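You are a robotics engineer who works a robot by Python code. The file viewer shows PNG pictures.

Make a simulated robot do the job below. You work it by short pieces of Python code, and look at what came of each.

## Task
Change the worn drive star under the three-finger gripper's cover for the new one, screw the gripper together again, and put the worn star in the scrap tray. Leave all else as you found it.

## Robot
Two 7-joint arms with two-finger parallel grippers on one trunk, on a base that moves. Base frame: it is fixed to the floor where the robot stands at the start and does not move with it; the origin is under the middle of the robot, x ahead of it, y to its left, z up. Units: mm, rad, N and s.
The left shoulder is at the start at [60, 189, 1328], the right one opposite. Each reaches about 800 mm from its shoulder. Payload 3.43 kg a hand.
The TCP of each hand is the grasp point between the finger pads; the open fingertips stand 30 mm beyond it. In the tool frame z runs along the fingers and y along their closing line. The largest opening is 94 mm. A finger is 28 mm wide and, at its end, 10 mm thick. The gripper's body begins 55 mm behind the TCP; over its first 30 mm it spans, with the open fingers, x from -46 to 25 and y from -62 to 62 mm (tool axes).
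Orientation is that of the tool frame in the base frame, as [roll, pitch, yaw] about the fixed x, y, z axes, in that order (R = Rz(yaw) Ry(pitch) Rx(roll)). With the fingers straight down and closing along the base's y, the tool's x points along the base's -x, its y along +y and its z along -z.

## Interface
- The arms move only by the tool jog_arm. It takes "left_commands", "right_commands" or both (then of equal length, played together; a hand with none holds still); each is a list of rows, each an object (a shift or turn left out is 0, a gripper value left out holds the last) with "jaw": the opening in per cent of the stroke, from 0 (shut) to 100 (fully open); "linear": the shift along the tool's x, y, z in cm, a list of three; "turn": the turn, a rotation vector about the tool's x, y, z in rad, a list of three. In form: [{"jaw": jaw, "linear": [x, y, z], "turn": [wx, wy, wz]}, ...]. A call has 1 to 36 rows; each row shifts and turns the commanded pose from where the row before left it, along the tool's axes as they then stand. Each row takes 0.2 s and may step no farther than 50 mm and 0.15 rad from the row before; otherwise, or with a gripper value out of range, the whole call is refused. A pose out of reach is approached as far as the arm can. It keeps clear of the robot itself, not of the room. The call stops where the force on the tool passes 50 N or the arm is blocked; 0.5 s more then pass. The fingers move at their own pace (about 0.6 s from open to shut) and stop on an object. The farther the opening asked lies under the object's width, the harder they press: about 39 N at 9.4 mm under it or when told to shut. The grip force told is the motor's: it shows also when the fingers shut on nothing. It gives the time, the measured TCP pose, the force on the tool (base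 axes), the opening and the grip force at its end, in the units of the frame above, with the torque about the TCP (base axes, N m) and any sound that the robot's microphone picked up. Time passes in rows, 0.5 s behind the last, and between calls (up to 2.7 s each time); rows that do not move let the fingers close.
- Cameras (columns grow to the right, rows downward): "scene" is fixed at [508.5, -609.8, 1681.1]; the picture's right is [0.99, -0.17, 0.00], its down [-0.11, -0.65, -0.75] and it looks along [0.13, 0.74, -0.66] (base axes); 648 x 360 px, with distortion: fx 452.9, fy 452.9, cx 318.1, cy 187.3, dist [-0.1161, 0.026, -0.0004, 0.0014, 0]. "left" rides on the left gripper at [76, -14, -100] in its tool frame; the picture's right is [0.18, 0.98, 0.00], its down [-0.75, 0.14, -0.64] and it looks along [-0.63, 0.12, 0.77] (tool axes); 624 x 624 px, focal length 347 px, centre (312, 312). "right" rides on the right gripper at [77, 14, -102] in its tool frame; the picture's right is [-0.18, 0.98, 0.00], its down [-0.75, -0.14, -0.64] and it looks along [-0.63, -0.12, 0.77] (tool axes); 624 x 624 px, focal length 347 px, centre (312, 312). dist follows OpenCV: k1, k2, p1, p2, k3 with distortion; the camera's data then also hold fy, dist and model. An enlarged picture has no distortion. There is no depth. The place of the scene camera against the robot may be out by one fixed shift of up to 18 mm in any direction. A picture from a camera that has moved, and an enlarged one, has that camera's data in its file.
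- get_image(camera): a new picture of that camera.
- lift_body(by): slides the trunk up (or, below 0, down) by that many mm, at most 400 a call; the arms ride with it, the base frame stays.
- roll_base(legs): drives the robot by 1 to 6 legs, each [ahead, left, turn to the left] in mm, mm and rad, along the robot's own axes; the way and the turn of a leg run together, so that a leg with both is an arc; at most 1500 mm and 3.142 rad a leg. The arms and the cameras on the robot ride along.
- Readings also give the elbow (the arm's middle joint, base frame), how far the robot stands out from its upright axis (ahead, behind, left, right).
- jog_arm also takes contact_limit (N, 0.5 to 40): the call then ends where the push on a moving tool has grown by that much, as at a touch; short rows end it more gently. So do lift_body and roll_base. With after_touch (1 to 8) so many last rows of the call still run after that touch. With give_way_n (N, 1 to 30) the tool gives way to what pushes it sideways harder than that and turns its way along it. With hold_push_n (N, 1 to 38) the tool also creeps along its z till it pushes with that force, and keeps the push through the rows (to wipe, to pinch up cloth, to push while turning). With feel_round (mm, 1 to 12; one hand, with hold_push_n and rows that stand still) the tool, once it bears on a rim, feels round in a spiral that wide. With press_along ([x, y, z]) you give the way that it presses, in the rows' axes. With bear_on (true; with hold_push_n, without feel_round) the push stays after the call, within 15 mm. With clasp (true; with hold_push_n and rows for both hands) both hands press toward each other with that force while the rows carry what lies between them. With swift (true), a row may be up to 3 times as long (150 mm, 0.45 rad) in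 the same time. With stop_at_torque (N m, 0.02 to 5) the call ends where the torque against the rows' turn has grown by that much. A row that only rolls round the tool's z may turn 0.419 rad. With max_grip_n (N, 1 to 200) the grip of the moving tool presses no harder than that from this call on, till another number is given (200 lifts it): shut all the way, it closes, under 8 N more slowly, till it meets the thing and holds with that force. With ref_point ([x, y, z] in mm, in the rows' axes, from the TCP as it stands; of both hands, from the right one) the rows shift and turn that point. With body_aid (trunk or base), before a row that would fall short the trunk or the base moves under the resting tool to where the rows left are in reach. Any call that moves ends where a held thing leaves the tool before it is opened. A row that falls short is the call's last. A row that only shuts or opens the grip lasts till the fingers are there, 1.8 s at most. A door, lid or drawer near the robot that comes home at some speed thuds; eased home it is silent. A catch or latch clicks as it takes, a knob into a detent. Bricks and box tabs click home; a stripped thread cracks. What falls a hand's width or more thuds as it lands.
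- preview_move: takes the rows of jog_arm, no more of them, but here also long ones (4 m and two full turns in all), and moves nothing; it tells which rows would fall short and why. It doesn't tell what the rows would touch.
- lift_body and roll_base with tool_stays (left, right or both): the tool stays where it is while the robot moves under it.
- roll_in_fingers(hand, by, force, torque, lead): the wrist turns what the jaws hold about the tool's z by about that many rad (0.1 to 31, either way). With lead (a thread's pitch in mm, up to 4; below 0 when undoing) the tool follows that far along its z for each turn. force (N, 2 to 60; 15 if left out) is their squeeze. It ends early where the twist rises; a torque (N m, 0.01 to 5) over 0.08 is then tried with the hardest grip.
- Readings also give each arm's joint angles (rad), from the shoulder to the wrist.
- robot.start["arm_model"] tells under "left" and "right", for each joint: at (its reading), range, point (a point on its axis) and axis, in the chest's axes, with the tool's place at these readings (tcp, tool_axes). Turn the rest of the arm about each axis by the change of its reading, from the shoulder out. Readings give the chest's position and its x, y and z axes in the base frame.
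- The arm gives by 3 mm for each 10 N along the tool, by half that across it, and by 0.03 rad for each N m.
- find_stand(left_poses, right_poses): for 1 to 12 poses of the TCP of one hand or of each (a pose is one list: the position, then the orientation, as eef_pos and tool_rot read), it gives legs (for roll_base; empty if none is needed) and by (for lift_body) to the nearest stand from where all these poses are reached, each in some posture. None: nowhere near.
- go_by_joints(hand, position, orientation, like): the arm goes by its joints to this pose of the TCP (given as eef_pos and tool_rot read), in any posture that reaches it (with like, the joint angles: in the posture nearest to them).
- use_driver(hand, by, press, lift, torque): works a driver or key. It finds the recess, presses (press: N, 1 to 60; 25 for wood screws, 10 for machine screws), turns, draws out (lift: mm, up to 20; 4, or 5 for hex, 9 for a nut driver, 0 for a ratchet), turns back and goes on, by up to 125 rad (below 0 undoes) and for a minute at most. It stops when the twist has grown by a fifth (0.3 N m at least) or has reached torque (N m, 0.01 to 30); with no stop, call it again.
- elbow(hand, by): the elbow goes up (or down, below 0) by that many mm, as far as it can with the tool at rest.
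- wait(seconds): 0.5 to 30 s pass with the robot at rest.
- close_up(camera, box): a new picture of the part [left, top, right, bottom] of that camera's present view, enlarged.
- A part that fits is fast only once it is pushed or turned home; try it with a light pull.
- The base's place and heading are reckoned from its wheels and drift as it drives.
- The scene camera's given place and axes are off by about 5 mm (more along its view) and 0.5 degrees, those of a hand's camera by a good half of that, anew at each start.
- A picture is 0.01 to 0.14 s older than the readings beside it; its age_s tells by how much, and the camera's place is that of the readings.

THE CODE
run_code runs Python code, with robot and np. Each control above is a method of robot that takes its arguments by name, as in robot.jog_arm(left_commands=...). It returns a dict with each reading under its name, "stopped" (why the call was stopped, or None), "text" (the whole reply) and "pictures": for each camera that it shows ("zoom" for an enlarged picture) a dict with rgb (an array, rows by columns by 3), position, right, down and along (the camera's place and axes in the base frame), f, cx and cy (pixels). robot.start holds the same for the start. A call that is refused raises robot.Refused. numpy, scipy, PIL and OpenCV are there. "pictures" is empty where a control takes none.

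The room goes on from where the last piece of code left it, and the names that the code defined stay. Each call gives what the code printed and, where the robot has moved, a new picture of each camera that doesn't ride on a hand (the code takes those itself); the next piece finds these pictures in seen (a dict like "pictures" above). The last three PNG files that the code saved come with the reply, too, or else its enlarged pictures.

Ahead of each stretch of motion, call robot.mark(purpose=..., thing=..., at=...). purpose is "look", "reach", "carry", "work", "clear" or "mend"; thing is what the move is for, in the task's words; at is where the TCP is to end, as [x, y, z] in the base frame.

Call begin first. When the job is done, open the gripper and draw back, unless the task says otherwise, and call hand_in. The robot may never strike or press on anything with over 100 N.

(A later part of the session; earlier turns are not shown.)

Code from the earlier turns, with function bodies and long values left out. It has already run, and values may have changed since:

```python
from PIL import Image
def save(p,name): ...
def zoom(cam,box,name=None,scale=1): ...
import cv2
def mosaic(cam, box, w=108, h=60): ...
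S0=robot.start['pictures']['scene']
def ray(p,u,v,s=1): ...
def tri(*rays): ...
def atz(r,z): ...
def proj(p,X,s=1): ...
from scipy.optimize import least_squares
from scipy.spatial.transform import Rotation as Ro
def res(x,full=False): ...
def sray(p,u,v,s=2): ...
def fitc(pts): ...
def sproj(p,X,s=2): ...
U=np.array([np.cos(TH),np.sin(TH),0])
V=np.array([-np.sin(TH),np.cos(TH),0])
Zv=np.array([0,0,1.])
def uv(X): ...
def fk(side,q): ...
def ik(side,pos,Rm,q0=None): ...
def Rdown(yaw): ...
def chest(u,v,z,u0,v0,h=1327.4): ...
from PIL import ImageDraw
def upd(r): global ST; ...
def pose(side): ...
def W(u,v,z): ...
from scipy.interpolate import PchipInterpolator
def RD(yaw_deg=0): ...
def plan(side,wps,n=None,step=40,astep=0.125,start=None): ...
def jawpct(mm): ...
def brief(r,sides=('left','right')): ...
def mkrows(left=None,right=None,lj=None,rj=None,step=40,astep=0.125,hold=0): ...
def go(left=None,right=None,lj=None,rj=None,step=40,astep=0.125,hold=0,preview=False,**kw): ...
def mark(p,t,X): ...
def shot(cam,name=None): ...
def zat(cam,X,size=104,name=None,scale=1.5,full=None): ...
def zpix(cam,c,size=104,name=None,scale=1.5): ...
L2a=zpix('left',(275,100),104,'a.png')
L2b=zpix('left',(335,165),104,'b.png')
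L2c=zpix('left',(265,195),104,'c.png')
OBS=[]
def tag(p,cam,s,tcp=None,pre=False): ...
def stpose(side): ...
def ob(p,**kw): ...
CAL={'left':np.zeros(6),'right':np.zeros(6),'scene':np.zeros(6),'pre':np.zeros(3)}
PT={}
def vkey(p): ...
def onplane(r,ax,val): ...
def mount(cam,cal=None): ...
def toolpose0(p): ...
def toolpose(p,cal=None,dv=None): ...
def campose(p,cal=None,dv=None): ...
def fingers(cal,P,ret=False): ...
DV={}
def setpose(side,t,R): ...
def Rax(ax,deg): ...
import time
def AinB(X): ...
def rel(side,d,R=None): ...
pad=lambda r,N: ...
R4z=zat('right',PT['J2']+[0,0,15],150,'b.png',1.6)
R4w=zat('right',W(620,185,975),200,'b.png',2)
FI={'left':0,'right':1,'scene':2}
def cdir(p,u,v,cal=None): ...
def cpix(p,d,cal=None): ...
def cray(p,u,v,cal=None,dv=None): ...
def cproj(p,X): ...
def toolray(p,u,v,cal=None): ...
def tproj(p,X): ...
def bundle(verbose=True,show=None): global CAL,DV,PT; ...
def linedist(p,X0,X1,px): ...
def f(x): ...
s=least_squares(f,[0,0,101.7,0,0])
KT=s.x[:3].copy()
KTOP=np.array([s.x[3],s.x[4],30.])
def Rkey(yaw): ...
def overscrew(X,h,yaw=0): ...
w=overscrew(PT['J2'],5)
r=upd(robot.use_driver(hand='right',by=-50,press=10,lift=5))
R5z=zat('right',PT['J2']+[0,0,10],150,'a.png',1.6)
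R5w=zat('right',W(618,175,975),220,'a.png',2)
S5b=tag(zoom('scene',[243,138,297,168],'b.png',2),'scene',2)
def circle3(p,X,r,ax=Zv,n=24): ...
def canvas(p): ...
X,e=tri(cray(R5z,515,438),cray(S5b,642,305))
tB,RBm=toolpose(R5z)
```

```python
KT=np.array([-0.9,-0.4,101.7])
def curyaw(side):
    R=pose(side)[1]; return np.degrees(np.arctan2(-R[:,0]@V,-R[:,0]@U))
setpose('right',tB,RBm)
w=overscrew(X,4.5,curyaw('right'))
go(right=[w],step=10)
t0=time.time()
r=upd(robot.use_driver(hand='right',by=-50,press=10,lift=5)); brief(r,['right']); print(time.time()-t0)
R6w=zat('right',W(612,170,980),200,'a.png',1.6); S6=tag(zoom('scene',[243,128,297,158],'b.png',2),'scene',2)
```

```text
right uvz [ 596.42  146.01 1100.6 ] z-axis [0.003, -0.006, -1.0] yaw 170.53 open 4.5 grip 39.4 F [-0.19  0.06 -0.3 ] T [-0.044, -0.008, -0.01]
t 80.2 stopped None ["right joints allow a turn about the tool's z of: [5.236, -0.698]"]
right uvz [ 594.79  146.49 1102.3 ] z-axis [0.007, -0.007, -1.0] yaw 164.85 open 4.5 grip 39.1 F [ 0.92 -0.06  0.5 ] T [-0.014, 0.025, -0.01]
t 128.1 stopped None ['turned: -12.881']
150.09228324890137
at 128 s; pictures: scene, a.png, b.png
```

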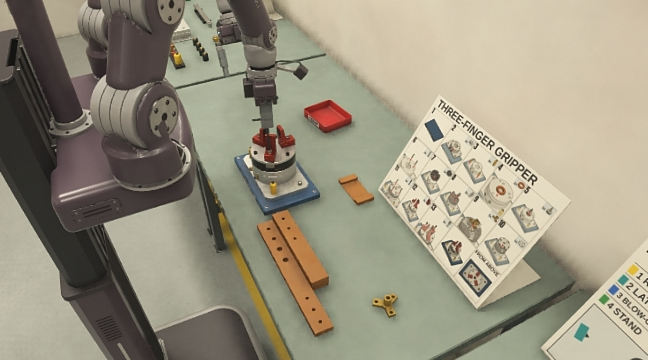

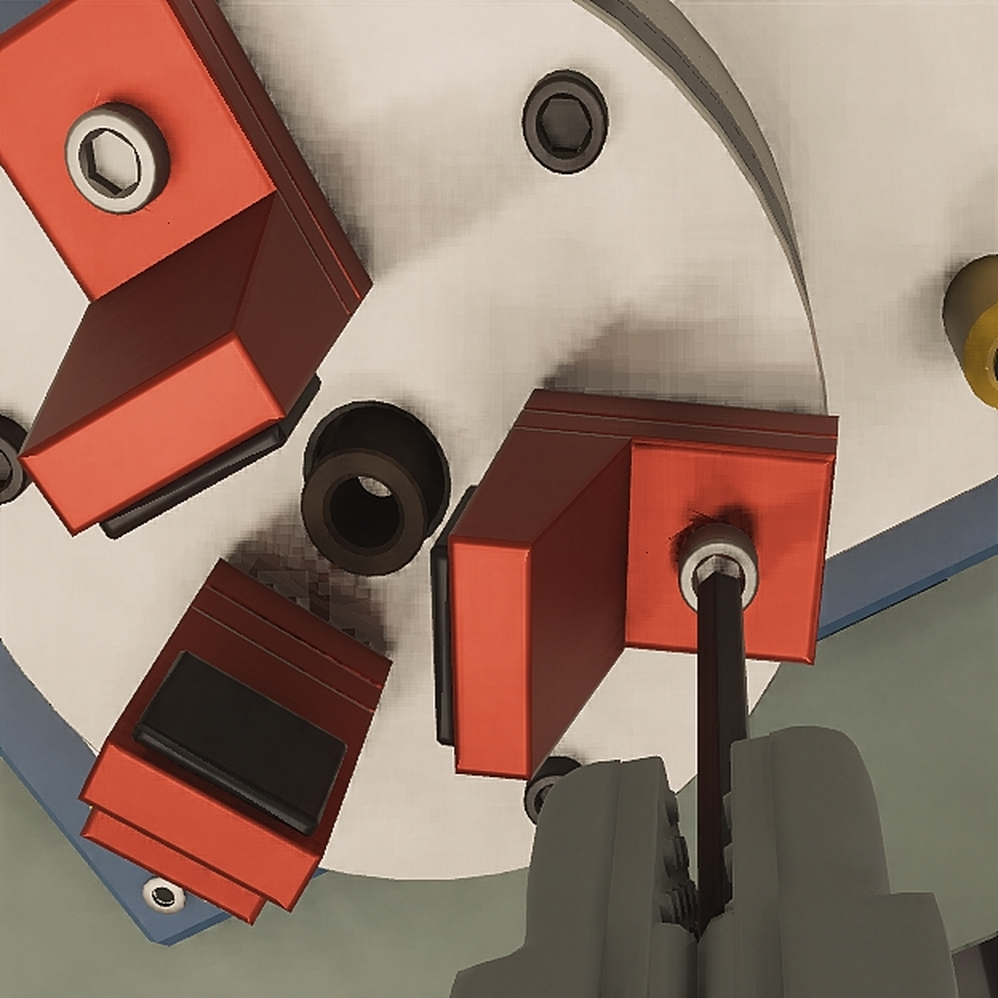

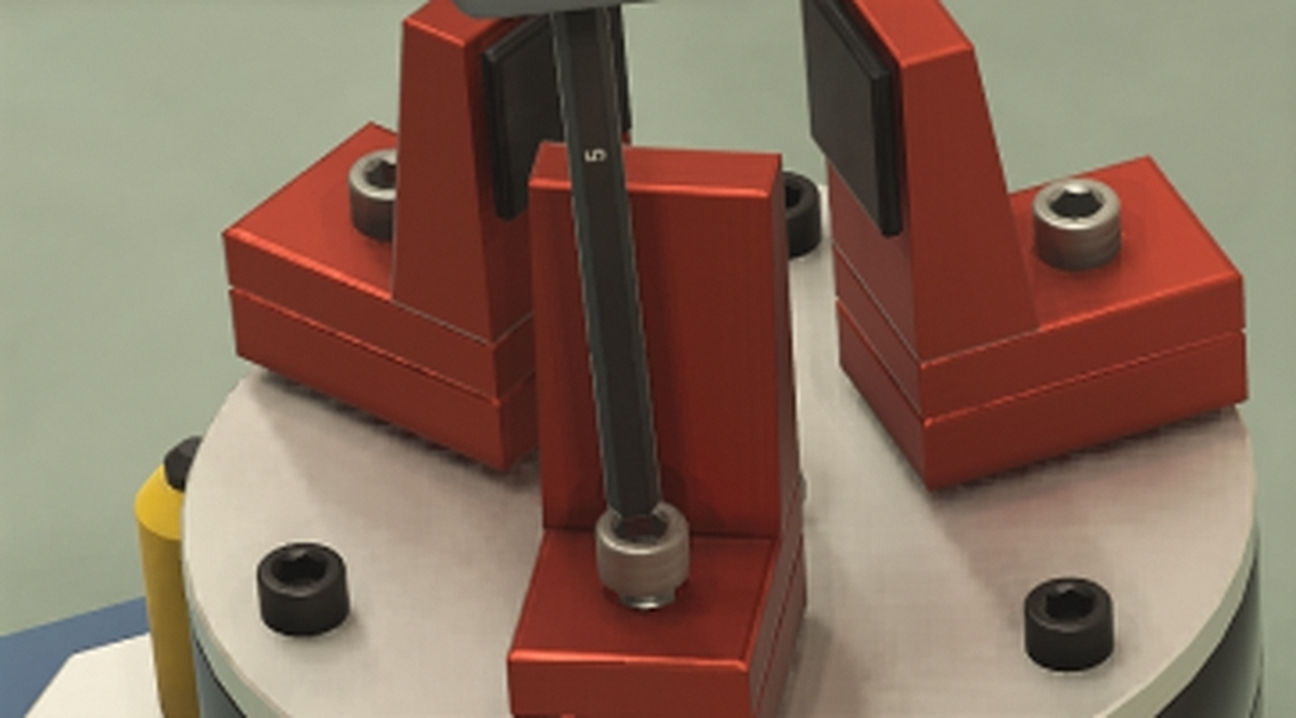

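```python
ob(R6w,C1=(565,126),J0=(110,162),Bnl=(162,895),hub=(364,512))
def locate(p,**kw):
    # refine this view's pose on known points, without touching the rest
    def f(dv):
        o,Rc=campose(p,CAL,dv); out=[]
        for k,px in kw.items():
            d=Rc.T@(PT[k]-o); out+=list((cpix(p,d)-px)/p['s']/np.hypot(0.7,0.1*p['f']/d[2]))
        return np.r_[out,dv[:3]/0.55,dv[3:]/0.0012]
    s=least_squares(f,np.zeros(6)); DV[vkey(p)]=s.x; print('locate dv',uv(s.x[:3]),'res',np.abs(s.fun[:-6]).max().round(2)); return toolpose(p)
tB,RBm=locate(R6w,C1=(565,126),J0=(110,162),Bnl=(162,895))
X,e=tri(cray(R6w,719,576),cray(S6,642,528)); print('head',uv(X),e,'tip',uv(tB+RBm@KT))
print('vertex',tproj(R6w,KT+[2.89,0,0]),'scene',cproj(S6,tB+RBm@(KT+[0,2.5,0])))
def rollrows(ang,dz=0,pt=None,maxa=0.41):
    # roll about the key's own axis; ang about tool z, dz along tool z (mm)
    pt=KT if pt is None else pt; n=int(np.ceil(abs(ang)/maxa)); a=ang/n; Rz=Ro.from_rotvec([0,0,a]).as_matrix(); c=np.array([pt[0],pt[1],0]); lin=c-Rz@c+[0,0,dz/n]
    return [{'linear':[float(x) for x in lin/10],'turn':[0,0,float(a)]} for _ in range(n)]
try: print(robot.preview_move(right_commands=rollrows(np.radians(240)))['text'])
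except Exception as ex: print(ex)
```

```text
locate dv [-0.95 -0.38 -0.57] res 0.79
head [594.88 146.67 996.61] [0.17, 0.17] tip [ 593.19  147.08 1000.32]
vertex [717.59 579.02] scene [627.35 517.09]
every row is in reach
at 128 s; pictures: scene
```

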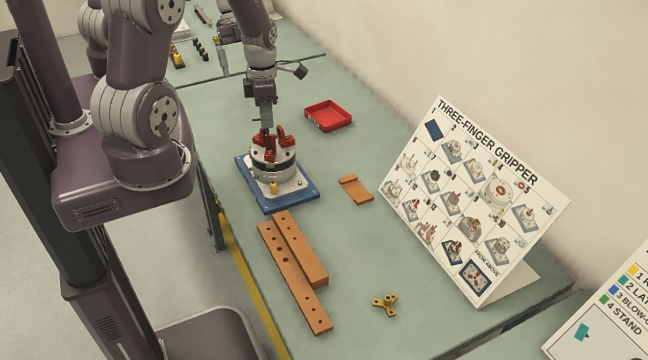

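```python
KT=np.array([0.0,-0.4,101.7]); KTOP=np.array([-0.2,0,30.])
HEAD=X.copy()
try:
    r=upd(robot.jog_arm(right_commands=rollrows(np.radians(240))))
except robot.Refused as ex:
    print('refused',ex); r=upd(robot.jog_arm(right_commands=[{'turn':q['turn']} for q in rollrows(np.radians(240))]))
brief(r,['right'])
R7w=zat('right',W(612,170,980),200,'a.png',1.6); R7=zat('right',HEAD,60,'b.png',1.5); S7=tag(zoom('scene',[243,128,297,158],'c.png',2),'scene',2)
```

```text
right uvz [ 595.98  146.97 1102.3 ] z-axis [0.011, -0.016, -1.0] yaw -75.05 open 4.5 grip 38.9 F [0.41 1.03 0.4 ] T [-0.012, -0.007, -0.04]
t 130.7 stopped None ["right joints allow a turn about the tool's z of: [0.873, -4.887]"]
at 131 s; pictures: scene, a.png, b.png, c.png
```

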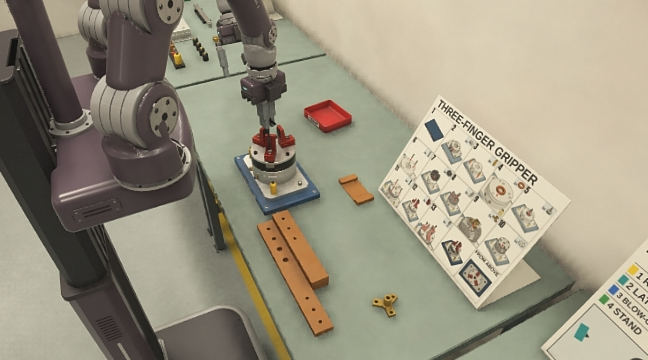

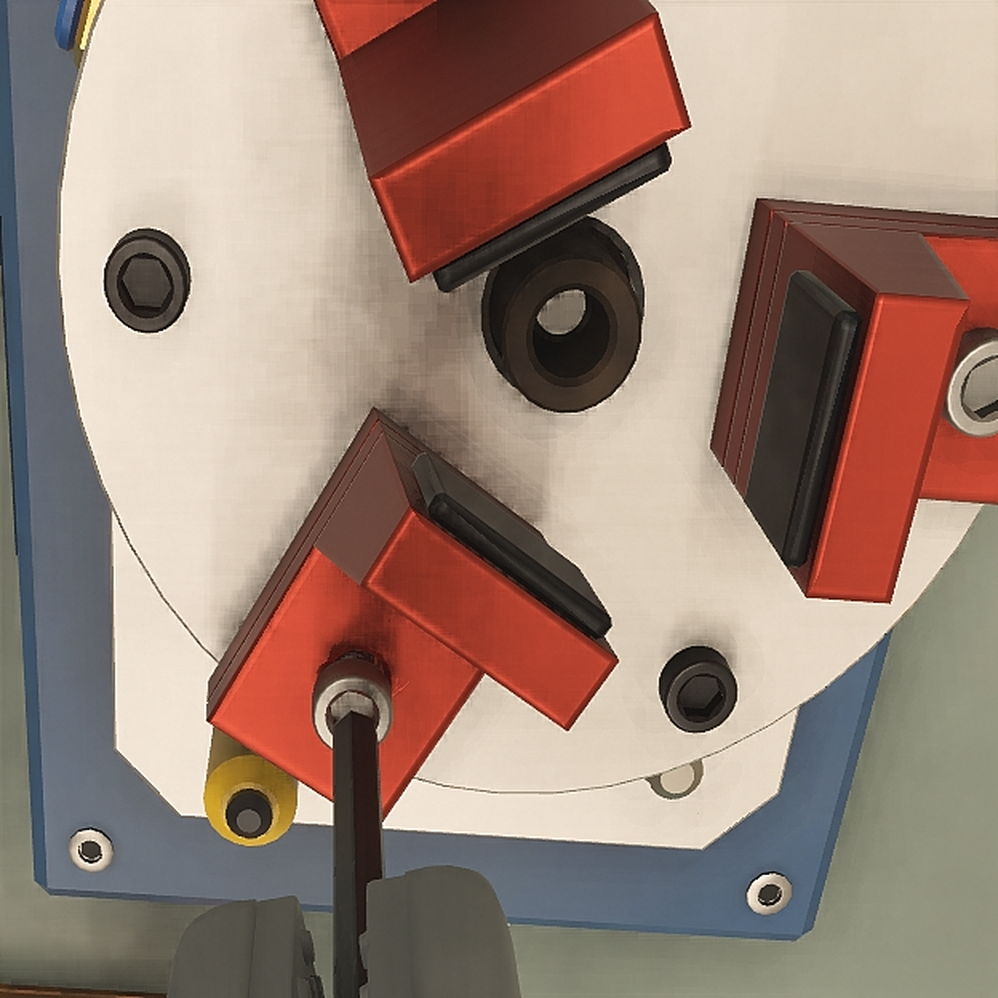

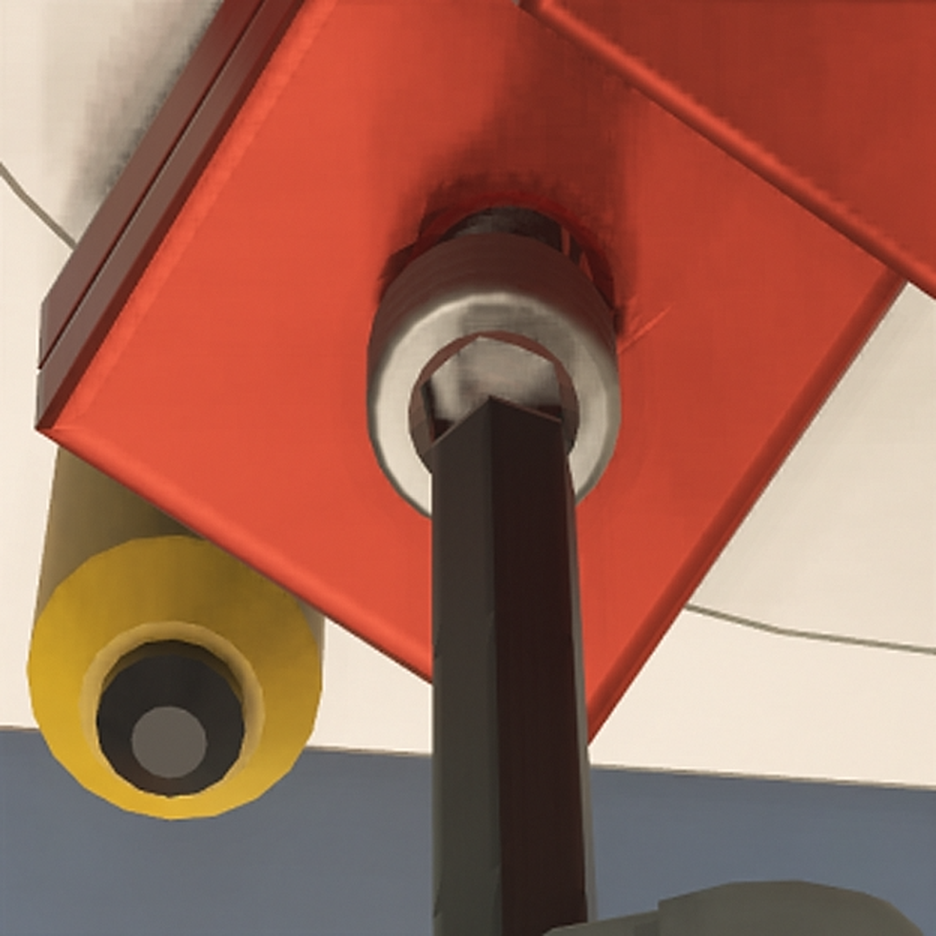

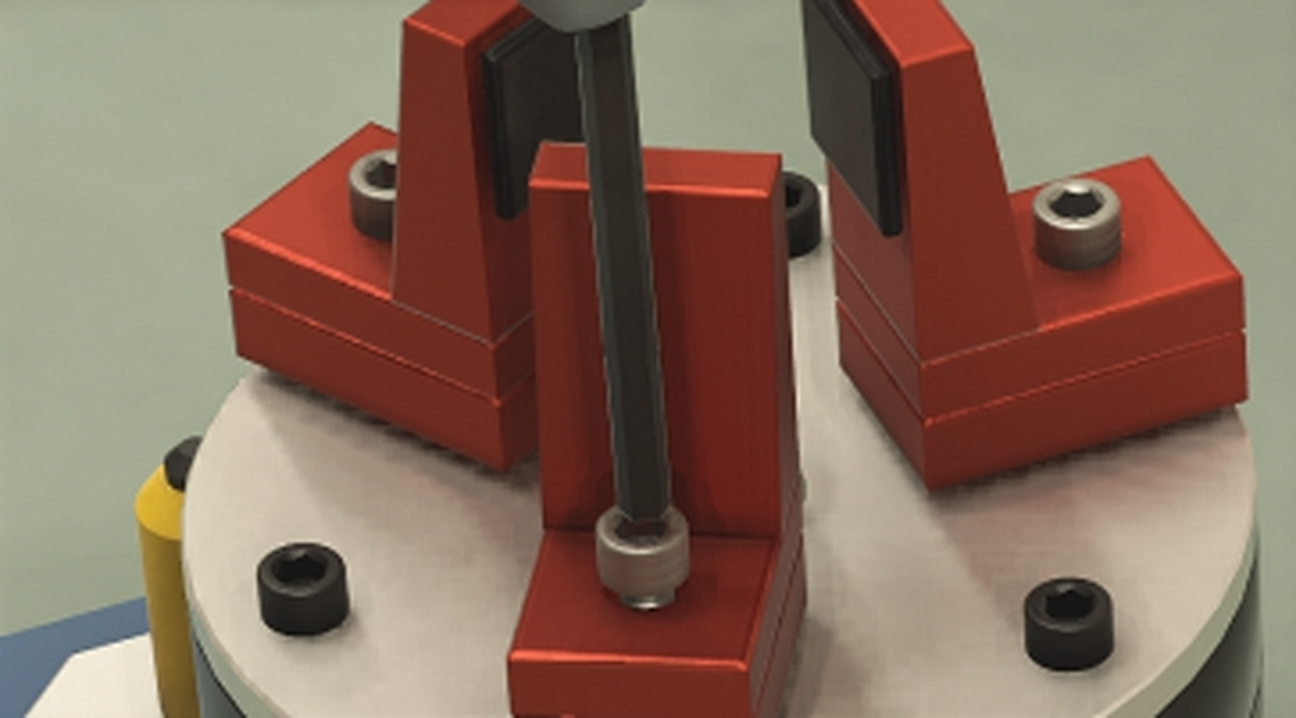

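```python
ob(R7w,C0=(145,285),C1=(701,697),Bnr=(91,851),Bfr=(769,894),hub=(572,332))
OBS[:]=[o for o in OBS if o[0]!='hub' or o[1] in (L2b,R4w,R5w,R6w,R7w)]
bundle(show=['C0','C1','C2','J0','J1','J2','hub'])
tB,RBm=toolpose(R7w)
X,e=tri(cray(R7,494,411),cray(R6w,719,576),cray(S7,642,528)); print('head',uv(X),e)
def f(k):
    w=lambda X:tB+RBm@X
    return list((cproj(R7,w(k+[2.89,0,0]))-[492,395])/5)+list((cproj(S7,w(k+[-2.5,0,0]))-[644,521])/3)+[(k[2]-101.7)/0.5]
s=least_squares(f,KT); print('KT',s.x,s.fun,'tip',uv(tB+RBm@s.x),'z axis',np.round(uv(RBm[:,2]),4).tolist())
```

```text
Traceback (most recent call last):
  File "code46", line 3, in <module>
    OBS[:]=[o for o in OBS if o[0]!='hub' or o[1] in (L2b,R4w,R5w,R6w,R7w)]
                                             ^^^^^^^^^^^^^^^^^^^^^^^^^^^^^
ValueError: The truth value of an array with more than one element is ambiguous. Use a.any() or a.all()
at 131 s; pictures: none, as the robot has not moved
```

```python
OBS[:]=[o for o in OBS if o[0]!='hub' or any(o[1] is q for q in (L2b,R4w,R5w,R6w,R7w))]
bundle(show=['C0','C1','C2','J0','J1','J2','hub'])
tB,RBm=toolpose(R7w)
X,e=tri(cray(R7,494,411),cray(R6w,719,576),cray(S7,642,528)); print('head',uv(X),e)
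def f(k):
    w=lambda X:tB+RBm@X
    return list((cproj(R7,w(k+[2.89,0,0]))-[492,395])/5)+list((cproj(S7,w(k+[-2.5,0,0]))-[644,521])/3)+[(k[2]-101.7)/0.5]
s=least_squares(f,KT); print('KT',s.x,s.fun,'tip',uv(tB+RBm@s.x),'z axis',np.round(uv(RBm[:,2]),4).tolist())
```

```text
cost 96.7 n 194 fl [ 0.11  0.06 -0.  ]
left [ -0.3   -0.03 -10.26] [0.02 2.84 0.93]
right [-0.64  2.65  0.4 ] [ 0.87 -1.62  3.19]
scene [-11.88  -2.98  11.1 ] [-6.16 -3.42  4.56]
big [('Bnl', 'scene', [0.09, -0.35]), ('Bfr', 'left', [-0.37, -0.09]), ('hi3', 'left', [0.4, 0.1]), ('s2', 'left', [-0.54, -0.19])]
dv [('l', 0.35, 0.1), ('l', 0.37, 0.8), ('l', 0.49, 1.0), ('l', 0.34, 1.0), ('l', 0.24, 1.0), ('l', 1.33, 0.5), ('r', 0.34, 0.8), ('r', 0.62, 1.2), ('r', 0.34, 1.5), ('r', 0.44, 0.5), ('r', 0.41, 0.9), ('r', 0.59, 1.4), ('r', 0.74, 1.1), ('r', 0.45, 0.6)]
C0 [568.52 185.73 973.25]; C1 [641.91 143.52 973.47]; C2 [641.92 228.19 973.27]; J0 [661.88 185.97 993.41]; J1 [595.02 224.19 993.51]; J2 [595.28 147.24 993.36]; hub [617.38 185.83 981.49]; 
head [595.11 146.7  996.74] [0.09, 0.16, 0.19]
KT [  0.2   -0.83 101.84] [-2.8  -0.81  4.78 -1.31  0.29] tip [ 595.1   145.84 1000.24] z axis [0.01, -0.0145, -0.9998]
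at 131 s; pictures: none, as the robot has not moved
```

```python
KT=np.array([0.2,-0.3,101.8]); KTOP=np.array([0.2,-0.3,30.]); HEAD=X.copy()
setpose('right',tB,RBm)
w=overscrew(HEAD,2.0,curyaw('right'))
rows=plan('right',[w],n=1)+[{'linear':[0,0,0.1]}]*8
r=upd(robot.jog_arm(right_commands=rows,contact_limit=4)); brief(r,['right'])
p,R=pose('right'); print('tip',uv(p+R@KT))
R8=zat('right',HEAD,60,'a.png',1.5); print(uv(toolpose(R8)[0]+toolpose(R8)[1]@KT))
```

```text
right uvz [ 594.97  146.75 1095.7 ] z-axis [-0.002, 0.004, -1.0] yaw -74.94 open 4.5 grip 39.2 F [-0.08  0.44  0.  ] T [0.05, -0.077, 0.0]
t 133.0 stopped stopped in row 9 (right hand): the force on the tool changed by as much as was asked; the commanded pose now lies on the row's line, as far along as the tool got ["right joints allow a turn about the tool's z of: [0.873, -4.887]", "stopped in row 9 (right hand): the force on the tool changed by as much as was asked; the commanded pose now lies on the row's line, as far along as the tool got"]
tip [594.46 147.24 993.9 ]
[594.88 147.17 993.69]
at 133 s; pictures: scene, a.png
```

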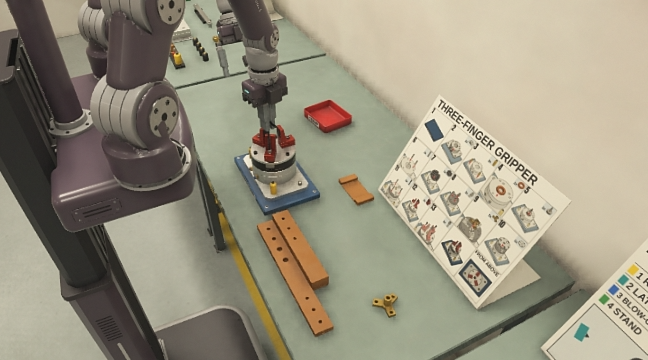

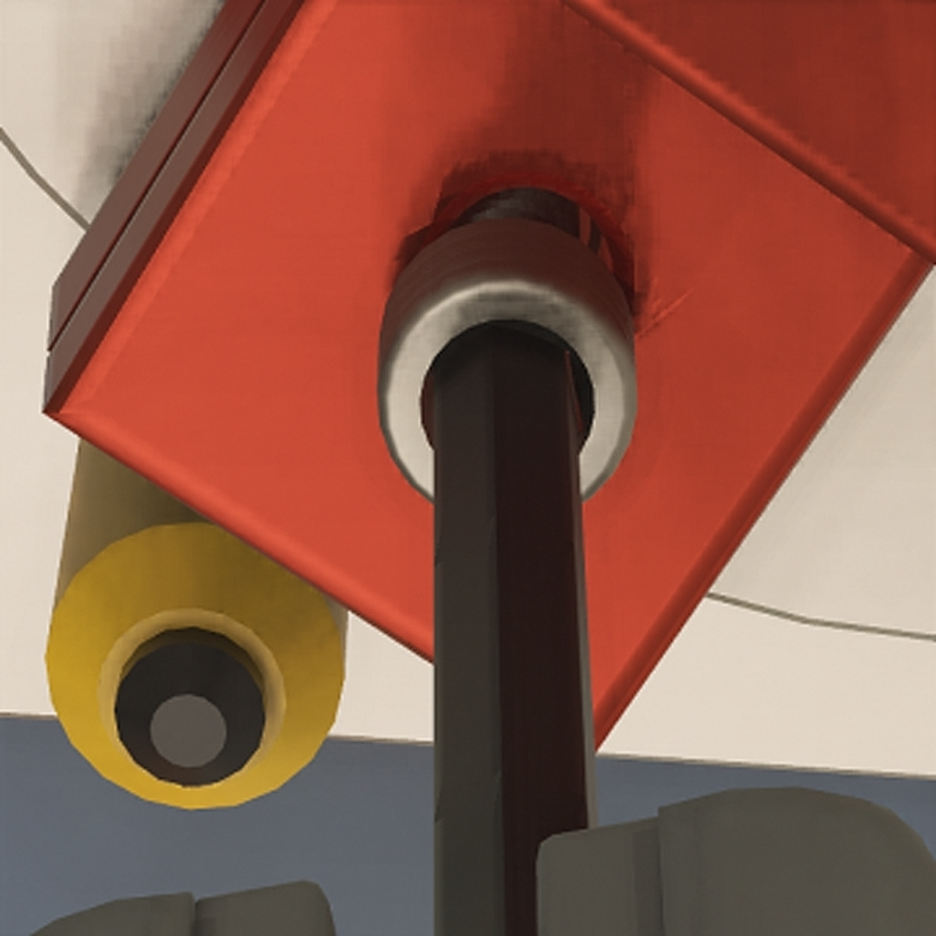

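```python
Z0r={'linear':[0,0,0]}
def stroke(fwd_deg,back_deg,sign=-1,pre=0.0,lift=6.0,reinsert=True,beta=0.035):
    # sign -1 undoes (turn about tool z negative); the tool follows the 1 mm pitch
    a=np.radians(fwd_deg)+beta
    rows=([{'linear':[0,0,pre/10]}] if pre else [])+rollrows(sign*a,sign*fwd_deg/360)+[Z0r]
    rows+=[{'linear':[0,0,-lift/10],'turn':[0,0,-sign*beta]},Z0r]
    if back_deg: rows+=rollrows(-sign*np.radians(back_deg))+[Z0r]
    if reinsert: rows+=[{'linear':[0,0,lift/20]}]*2+[Z0r,Z0r]
    return rows
def tipnow():
    p,R=pose('right'); return uv(p+R@KT)
def short(r):
    print('t',r['t'],'tip',tipnow(),'yaw',round(curyaw('right'),1),'meanF',uv(np.array(r.get('right_mean force',r['right_contact_force']))),'T',r['right_wrist_torque'][2],'open',r['right_opening'],r['stopped'])
rows=stroke(270,300,pre=1.2); print(len(rows))
t0=time.time(); r=upd(robot.jog_arm(right_commands=rows)); short(r); print(time.time()-t0)
R9=zat('right',HEAD,70,'a.png',1.2); S9=tag(zoom('scene',[243,128,297,158],'b.png',1.5),'scene',1.5)
```

```text
34
t 139.9 tip [594.23 147.36 993.8 ] yaw -105.1 meanF [1.07 0.3  0.62] T 0.03 open 4.5 None
16.20440435409546
at 140 s; pictures: scene, a.png, b.png
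```

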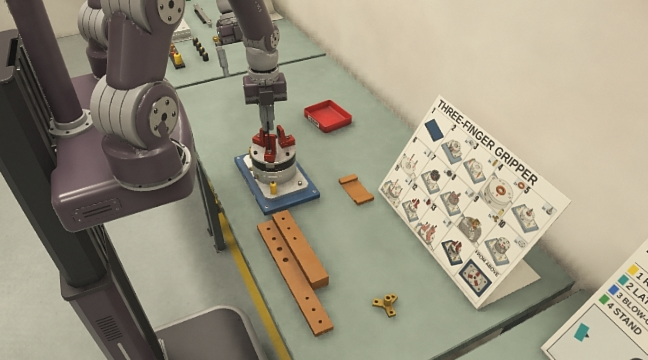

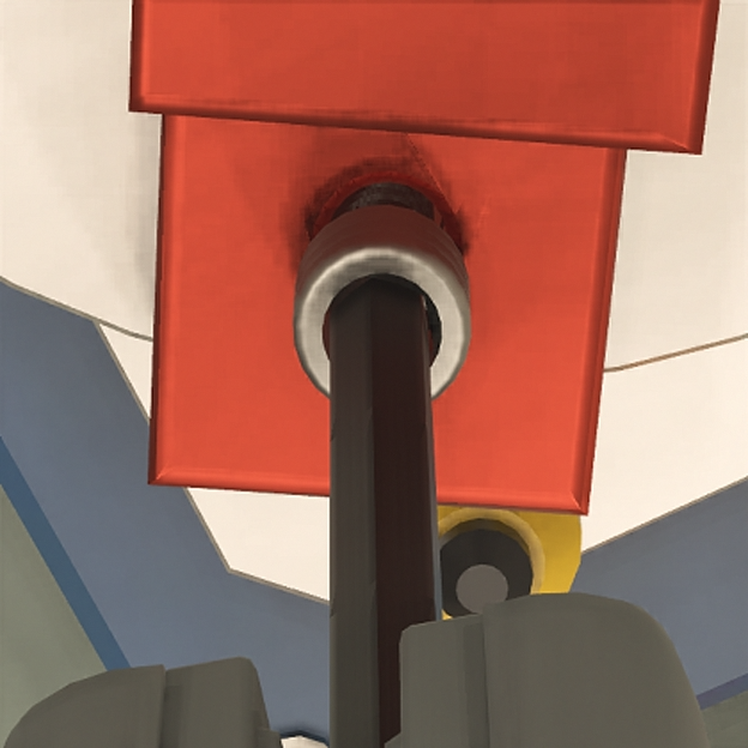

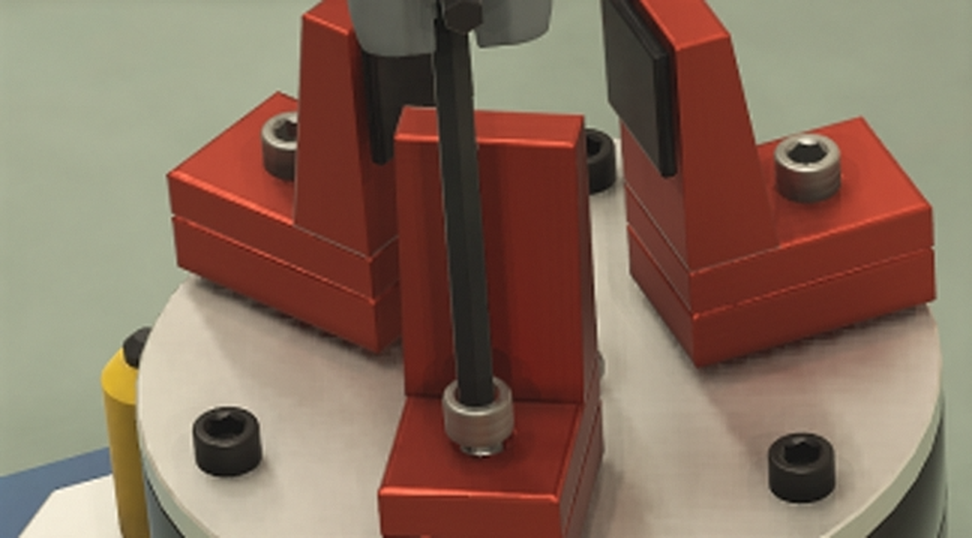

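```python
def sbox(X,w=27,h=15):
    # box in the scene picture round a world point
    o,Rc=campose({**S0,'cam':'scene'}); d=Rc.T@(np.array(X)-o)
    q=cv2.projectPoints(d[None],np.zeros(3),np.zeros(3),np.array([[S0['f'],0,S0['cx']],[0,S0['fy'],S0['cy']],[0,0,1]]),np.array(S0['dist']))[0][0,0]
    return [int(q[0]-w/2),int(q[1]-h/2),int(q[0]-w/2)+w,int(q[1]-h/2)+h]
def szoom(X,w=54,h=30,name=None,s=2): return tag(zoom('scene',sbox(X,w,h),name,s),'scene',s)
def crop(p,X,half=70,zlines=None,k=2):
    q=dict(p); q['s']=1; c=cproj(q,X); x0,y0=int(c[0]-half),int(c[1]-half)
    im=Image.fromarray(p['rgb']).crop((x0,y0,x0+2*half,y0+2*half)).resize((2*half*k,2*half*k),Image.LANCZOS)
    if zlines is not None:
        d=ImageDraw.Draw(im)
        for h in zlines:
            cc=(cproj(q,np.array(X)+[0,0,h])-[x0,y0])*k; d.line([(cc[0]+50,cc[1]),(cc[0]+75,cc[1])],fill='cyan'); d.text((cc[0]+78,cc[1]-5),str(h),fill='cyan')
    return im
def montage(ims,name='a.png',cols=6):
    w,h=ims[0].size; M=Image.new('RGB',(w*min(cols,len(ims)),h*((len(ims)-1)//cols+1)))
    for i,im in enumerate(ims): M.paste(im,(w*(i%cols),h*(i//cols)))
    M.save(name)
def strokes(n,X,sign=-1,pre=0.0,deg=300):
    ims=[]
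    for i in range(n):
        r=upd(robot.jog_arm(right_commands=stroke(deg,deg,sign,pre=pre if i==0 else 0))); short(r)
        ims.append(crop(szoom(X),X,zlines=range(0,16,2)))
        F=np.array(r.get('right_mean force',r['right_contact_force']))
        if r['stopped'] or np.linalg.norm(F)>8: break
    montage(ims); return r
strokes(4,PT['J2'],pre=0.4)
R9=zat('right',HEAD,70,'b.png',1.2)
```

```text
t 147.0 tip [594.81 147.2  995.2 ] yaw -105.1 meanF [ 0.13  0.3  -0.58] T 0.01 open 4.5 None
t 153.9 tip [595.37 146.62 995.2 ] yaw -105.1 meanF [ 0.23  0.14 -0.16] T -0.03 open 4.5 None
t 161.1 tip [594.73 146.5  997.4 ] yaw -105.1 meanF [-0.06  0.08 -0.3 ] T 0.0 open 4.5 None
t 168.3 tip [595.08 147.03 998.5 ] yaw -105.7 meanF [ 0.03 -0.15 -0.76] T 0.02 open 4.5 None
at 168 s; pictures: scene, a.png, b.png
```

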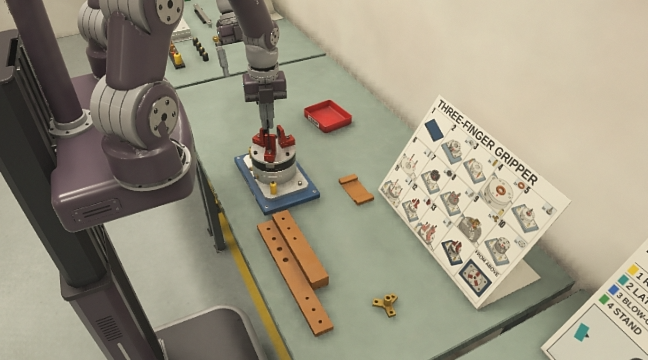

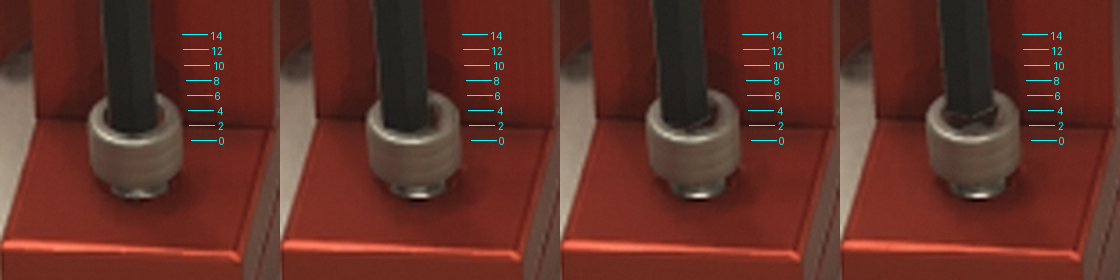

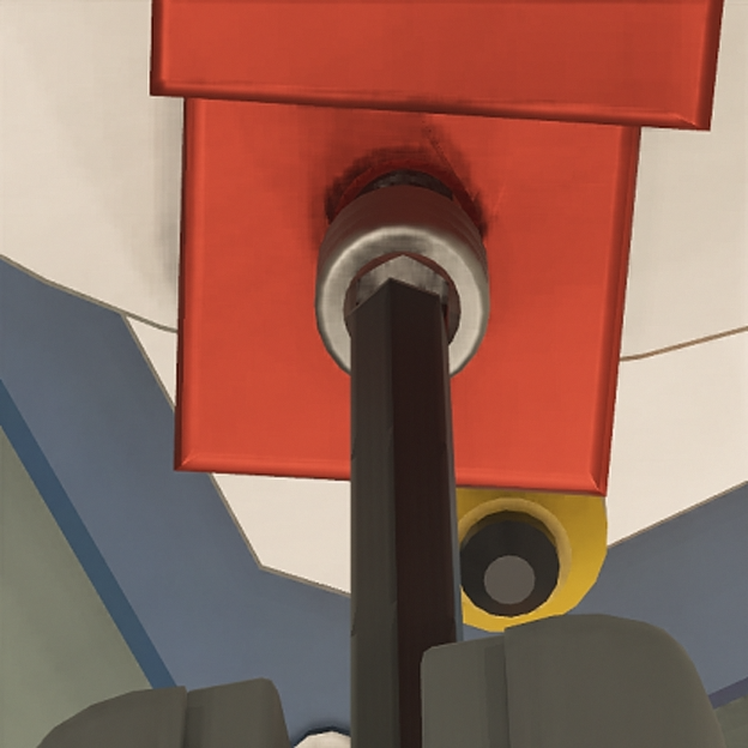

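```python
def rect(p,X,half=7,res=18,z=None):
    # top view (u up, v left) of the level plane through X
    n=int(2*half*res); g=(np.arange(n)+0.5)/res-half
    Pw=np.array(X)[None,None,:]-g[:,None,None]*U-g[None,:,None]*V
    o,Rc=campose(p); d=(Pw-o)@Rc; f=p['f']*(1+CAL['fl'][FI[p['cam']]])
    mx=(p['cx']+f*d[...,0]/d[...,2]-0.5).astype(np.float32); my=(p['cy']+f*d[...,1]/d[...,2]-0.5).astype(np.float32)
    return cv2.remap(p['rgb'],mx,my,cv2.INTER_CUBIC)
def hexview(p,X,ang=None,gain=1.0):
    a=rect(p,X).astype(float); lo,hi=np.percentile(a[70:182,70:182],[1,99]); a=np.clip((a-lo)/(hi-lo+1),0,1)**0.8*255
    im=Image.fromarray(a.astype(np.uint8)); d=ImageDraw.Draw(im); c=126
    for t in range(0,360,10):
        r0,r1=(66,80) if t%60 else (62,100); s_,c_=np.sin(np.radians(t)),np.cos(np.radians(t))
        d.line([(c-r0*s_,c-r0*c_),(c-r1*s_,c-r1*c_)],fill='cyan' if t%60 else 'lime')
    return im
dz=np.array([0,0,-0.5])
montage([hexview(R5w,PT['J0']+dz),hexview(L2b,PT['J1']+dz),hexview(L2a,PT['C0']+dz),hexview(R5w,PT['C1']+dz),hexview(R5w,PT['C2']+dz),
         hexview(R6w,PT['J0']+dz),hexview(R4w,PT['J1']+dz),hexview(R4w,PT['C0']+dz),hexview(L2c,PT['C1']+dz),hexview(L2b,PT['C2']+dz)],cols=5)
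```

```text
at 168 s; pictures: a.png
```

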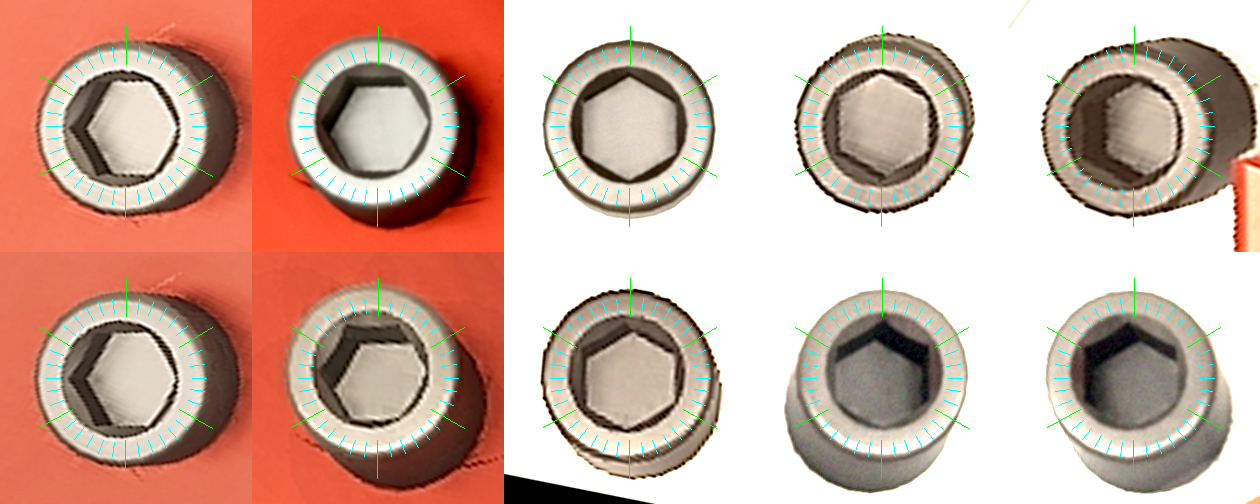

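```python
from scipy.ndimage import map_coordinates, gaussian_filter
GC=np.mean([PT[k] for k in('C0','C1','C2')],0); print('centre',uv(GC))
def ringfit(p,X,radii=(3.25,),search=2.5,sector=None,signed=False,res=18,half=9):
    a=rect(p,X,half,res).astype(float).mean(2); a=gaussian_filter(np.log(a+12),1.0); c=half*res-0.5
    th=np.radians(np.arange(0,360,5) if sector is None else np.arange(sector[0],sector[1],4))
    def score(du,dv):
        s=0
        for r in radii:
            f=lambda rr:map_coordinates(a,[c-(du[...,None]+rr*np.cos(th))*res,c-(dv[...,None]+rr*np.sin(th))*res],order=1,mode='nearest')
            g=f(r+0.14)-f(r-0.14); g=g if signed else np.abs(g)
            s=s+(np.sign(g)*np.sqrt(np.abs(g))).mean(-1)
        return s
    g=np.arange(-search,search+.01,0.07); du,dv=np.meshgrid(g,g,indexing='ij'); s=score(du,dv); i=np.unravel_index(s.argmax(),s.shape)
    return np.array(X)+du[i]*U+dv[i]*V,float(s.max())
def ringshow(p,X,radii=(3.25,5)):
    a=rect(p,X).astype(float); a=(a/255)**0.7*255; im=Image.fromarray(a.astype(np.uint8)); d=ImageDraw.Draw(im)
    for r in radii:
        for t in range(0,360,12):
            x,y=126-r*18*np.sin(np.radians(t)),126-r*18*np.cos(np.radians(t)); d.ellipse([x-1,y-1,x+1,y+1],fill='cyan')
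    return im
def transfer(pts,yaw1,step=22):
    # tip path through pts while the wrist rolls about its own z only
    p0,R0=pose('right'); y0=YAW[0]; tip0=p0+R0@KT
    P=np.array([tip0]+list(pts)); s=np.r_[0,np.cumsum(np.linalg.norm(np.diff(P,axis=0),axis=1)+4)]
    f=PchipInterpolator(s,P); ang=-np.radians(yaw1-y0); N=int(max(np.ceil(abs(ang)/0.41),np.ceil(s[-1]/step)+2))
    rows=[];pp,Rp=p0,R0
    for i in range(1,N+1):
        R=R0@Ro.from_rotvec([0,0,ang*i/N]).as_matrix(); x=i/N; x=0.5*x+0.5*(3*x*x-2*x**3); p=f(s[-1]*x)-R@KT
        rows.append({'linear':[float(v) for v in Rp.T@(p-pp)/10],'turn':[0,0,float(ang/N)]}); pp,Rp=p,R
    YAW[0]=yaw1; return rows
YAW=[-105.3]
def polar(r,deg,z): c=uv(GC); return W(c[0]+r*np.cos(np.radians(deg)),c[1]+r*np.sin(np.radians(deg)),z)
def aim(X,name='a.png'):
    z=zat('right',X,80); y=curyaw('right')
    Xm,sc=ringfit(z,X,sector=(y+180-115,y+180+115),signed=True)
    t,R=toolpose(z); setpose('right',t,R)
    print('socket seen at',uv(Xm),'expected',uv(X),'score',round(sc,2),'tip',uv(t+R@KT),'z axis',np.round(uv(R[:,2]),3).tolist(),'vertex px',tproj(z,KT+[2.89,0,0]))
    im,d=canvas(z); q=tproj(z,KT+[2.89,0,0]); d.ellipse([q[0]-3,q[1]-3,q[0]+3,q[1]+3],outline='yellow')
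    montage([ringshow(z,Xm),im.crop((int(q[0]-126),int(q[1]-126),int(q[0]+126),int(q[1]+126)))],name)
    return Xm
tip0=tipnow()
rows=transfer([W(tip0[0],tip0[1],1004),polar(52,-145,1004),polar(50,-172,995),PT['C0']+[0,0,3.5]],-120)
mark('work','cover screw (near)',PT['C0']+[0,0,105])
r=upd(robot.jog_arm(right_commands=rows)); brief(r,['right'])
Xm=aim(PT['C0'])
```

```text
centre [617.45 185.82 973.33]
right uvz [ 567.57  185.84 1079.5 ] z-axis [-0.003, 0.003, -1.0] yaw -120.15 open 4.5 grip 39.0 F [ 0.28  0.96 -0.1 ] T [0.022, 0.004, 0.04]
t 170.2 stopped None ["right joints allow a turn about the tool's z of: [0.0, -5.76]"]
socket seen at [568.54 185.75 973.25] expected [568.52 185.73 973.25] score 0.61 tip [566.93 185.75 977.28] z axis [-0.002, 0.003, -1.0] vertex px [462.38 420.21]
at 170 s; pictures: scene, a.png
```

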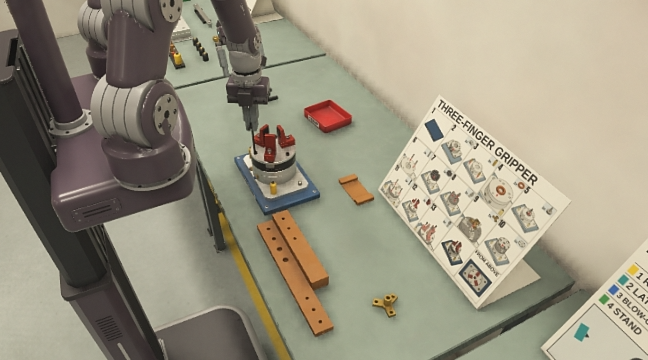

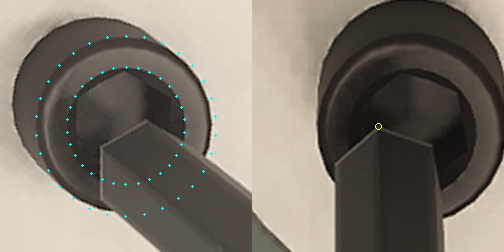

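```python
def insert(Xm,limit=5,tilt=True):
    p,R=pose('right'); Rn=RD(curyaw('right')) if tilt else R
    w=(Xm+[0,0,1.5]-Rn@KT,Rn)
    rows=plan('right',[w],n=1)+[Z0r]+[{'linear':[0,0,0.15]}]*5
    r=upd(robot.jog_arm(right_commands=rows,contact_limit=limit)); print('in: depth',round(Xm[2]-tipnow()[2],1),end=' '); short(r); return r
insert(Xm)
r=upd(robot.jog_arm(right_commands=[{'linear':[0,0,0.2]}]+[{'turn':[0,0,-0.04]}]*10,stop_at_torque=0.4)); short(r); print(r['right_wrist_torque'],r['right_contact_force'])
z=zat('right',PT['C0'],70,'a.png',1.0)
```

```text
in: depth 2.8 t 172.3 tip [569.03 186.01 970.41] yaw -120.1 meanF [-0.23  0.28  0.1 ] T 0.01 open 4.5 stopped in row 7 (right hand): the force on the tool changed by as much as was asked; the commanded pose now lies on the row's line, as far along as the tool got
t 174.8 tip [568.41 187.5  970.2 ] yaw -97.6 meanF [-1.55  0.04  6.4 ] T -0.05 open 4.5 None
[-0.1, 0.14, -0.05] [-1.5, -0.4, 6.4]
at 175 s; pictures: scene, a.png
```

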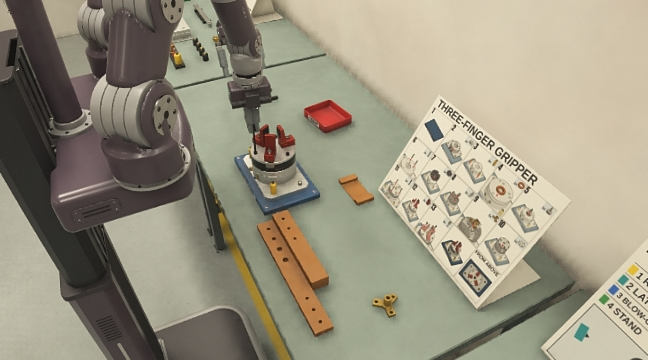

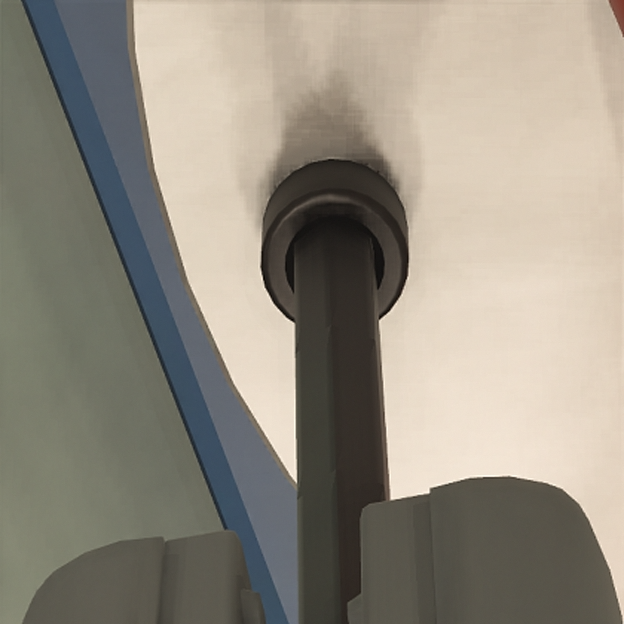

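```python
def runout(X,first,n=4,pre=-1.2):
    ims=[]
    for i in range(n+1):
        last=(i==n)
        rows=stroke(first if i==0 else 300,0 if last else 300,-1,pre=pre if i==0 else 0,reinsert=not last)
        r=upd(robot.jog_arm(right_commands=rows)); short(r)
        ims.append(crop(szoom(X),X,zlines=range(0,10,2)))
        F=np.array(r.get('right_mean force',r['right_contact_force']))
        if r['stopped'] or np.linalg.norm(F)>9: print('HALT'); break
    YAW[0]=195 if i==n else -105
    montage(ims); return r
runout(PT['C0'],292)
z=zat('right',PT['C0'],70,'b.png',1.0); print(tproj(z,KT+[2.89,0,0]))
```

```text
t 181.9 tip [569.14 185.79 971.5 ] yaw -105.1 meanF [-0.55 -0.75  0.49] T 0.0 open 4.5 None
t 188.8 tip [567.43 185.24 971.5 ] yaw -105.0 meanF [-0.86 -1.04  1.7 ] T 0.01 open 4.5 None
t 195.7 tip [568.99 186.66 975.6 ] yaw -105.1 meanF [ 0.01 -1.18  7.23] T 0.03 open 4.5 None
t 202.6 tip [570.06 186.46 976.61] yaw -105.1 meanF [-0.87 -0.42  6.96] T 0.0 open 4.5 None
t 206.0 tip [570.15 188.04 981.81] yaw -165.1 meanF [-0.41  0.02 -0.3 ] T -0.03 open 4.5 None
[289.94 275.62]
at 206 s; pictures: scene, a.png, b.png
```

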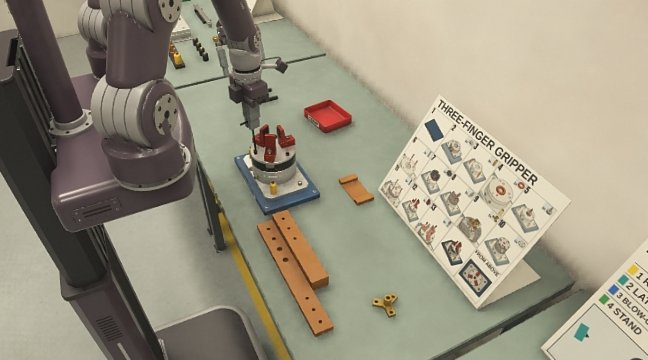

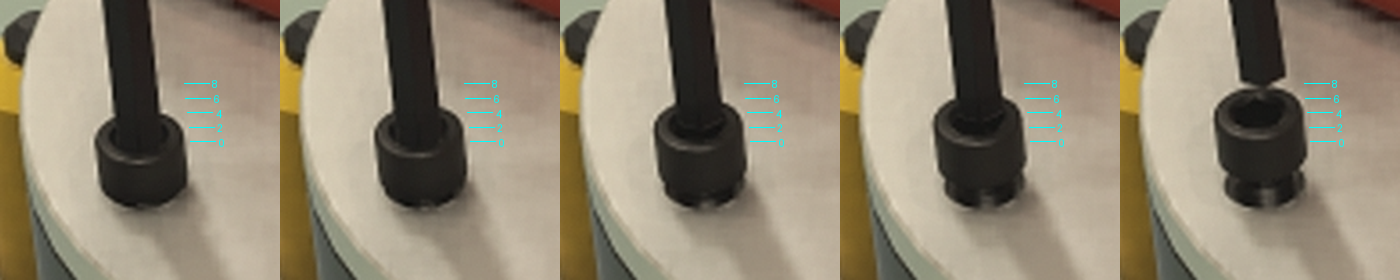

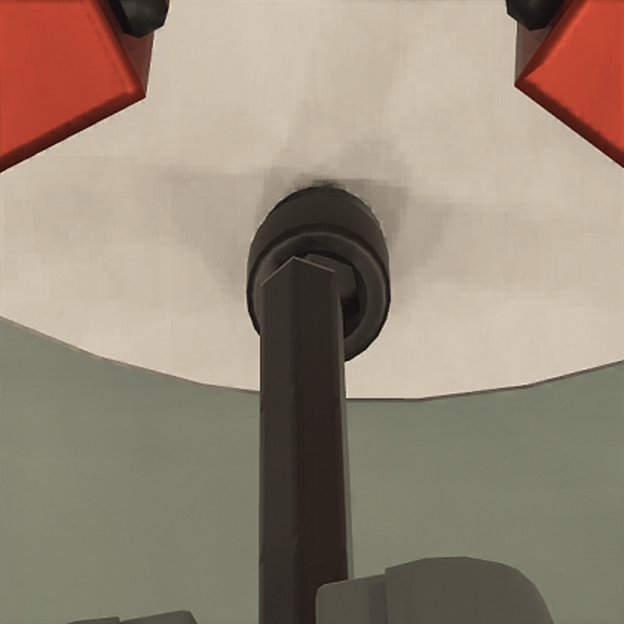

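```python
S10=szoom(PT['C0']+[0,0,55],108,60,'a.png',2); R10=zat('right',W(590,185,975),220,'b.png',1.8); L10=zat('left',PT['C0']+[0,0,25],104,'c.png',1.5)
```

```text
at 206 s; pictures: a.png, b.png, c.png
```

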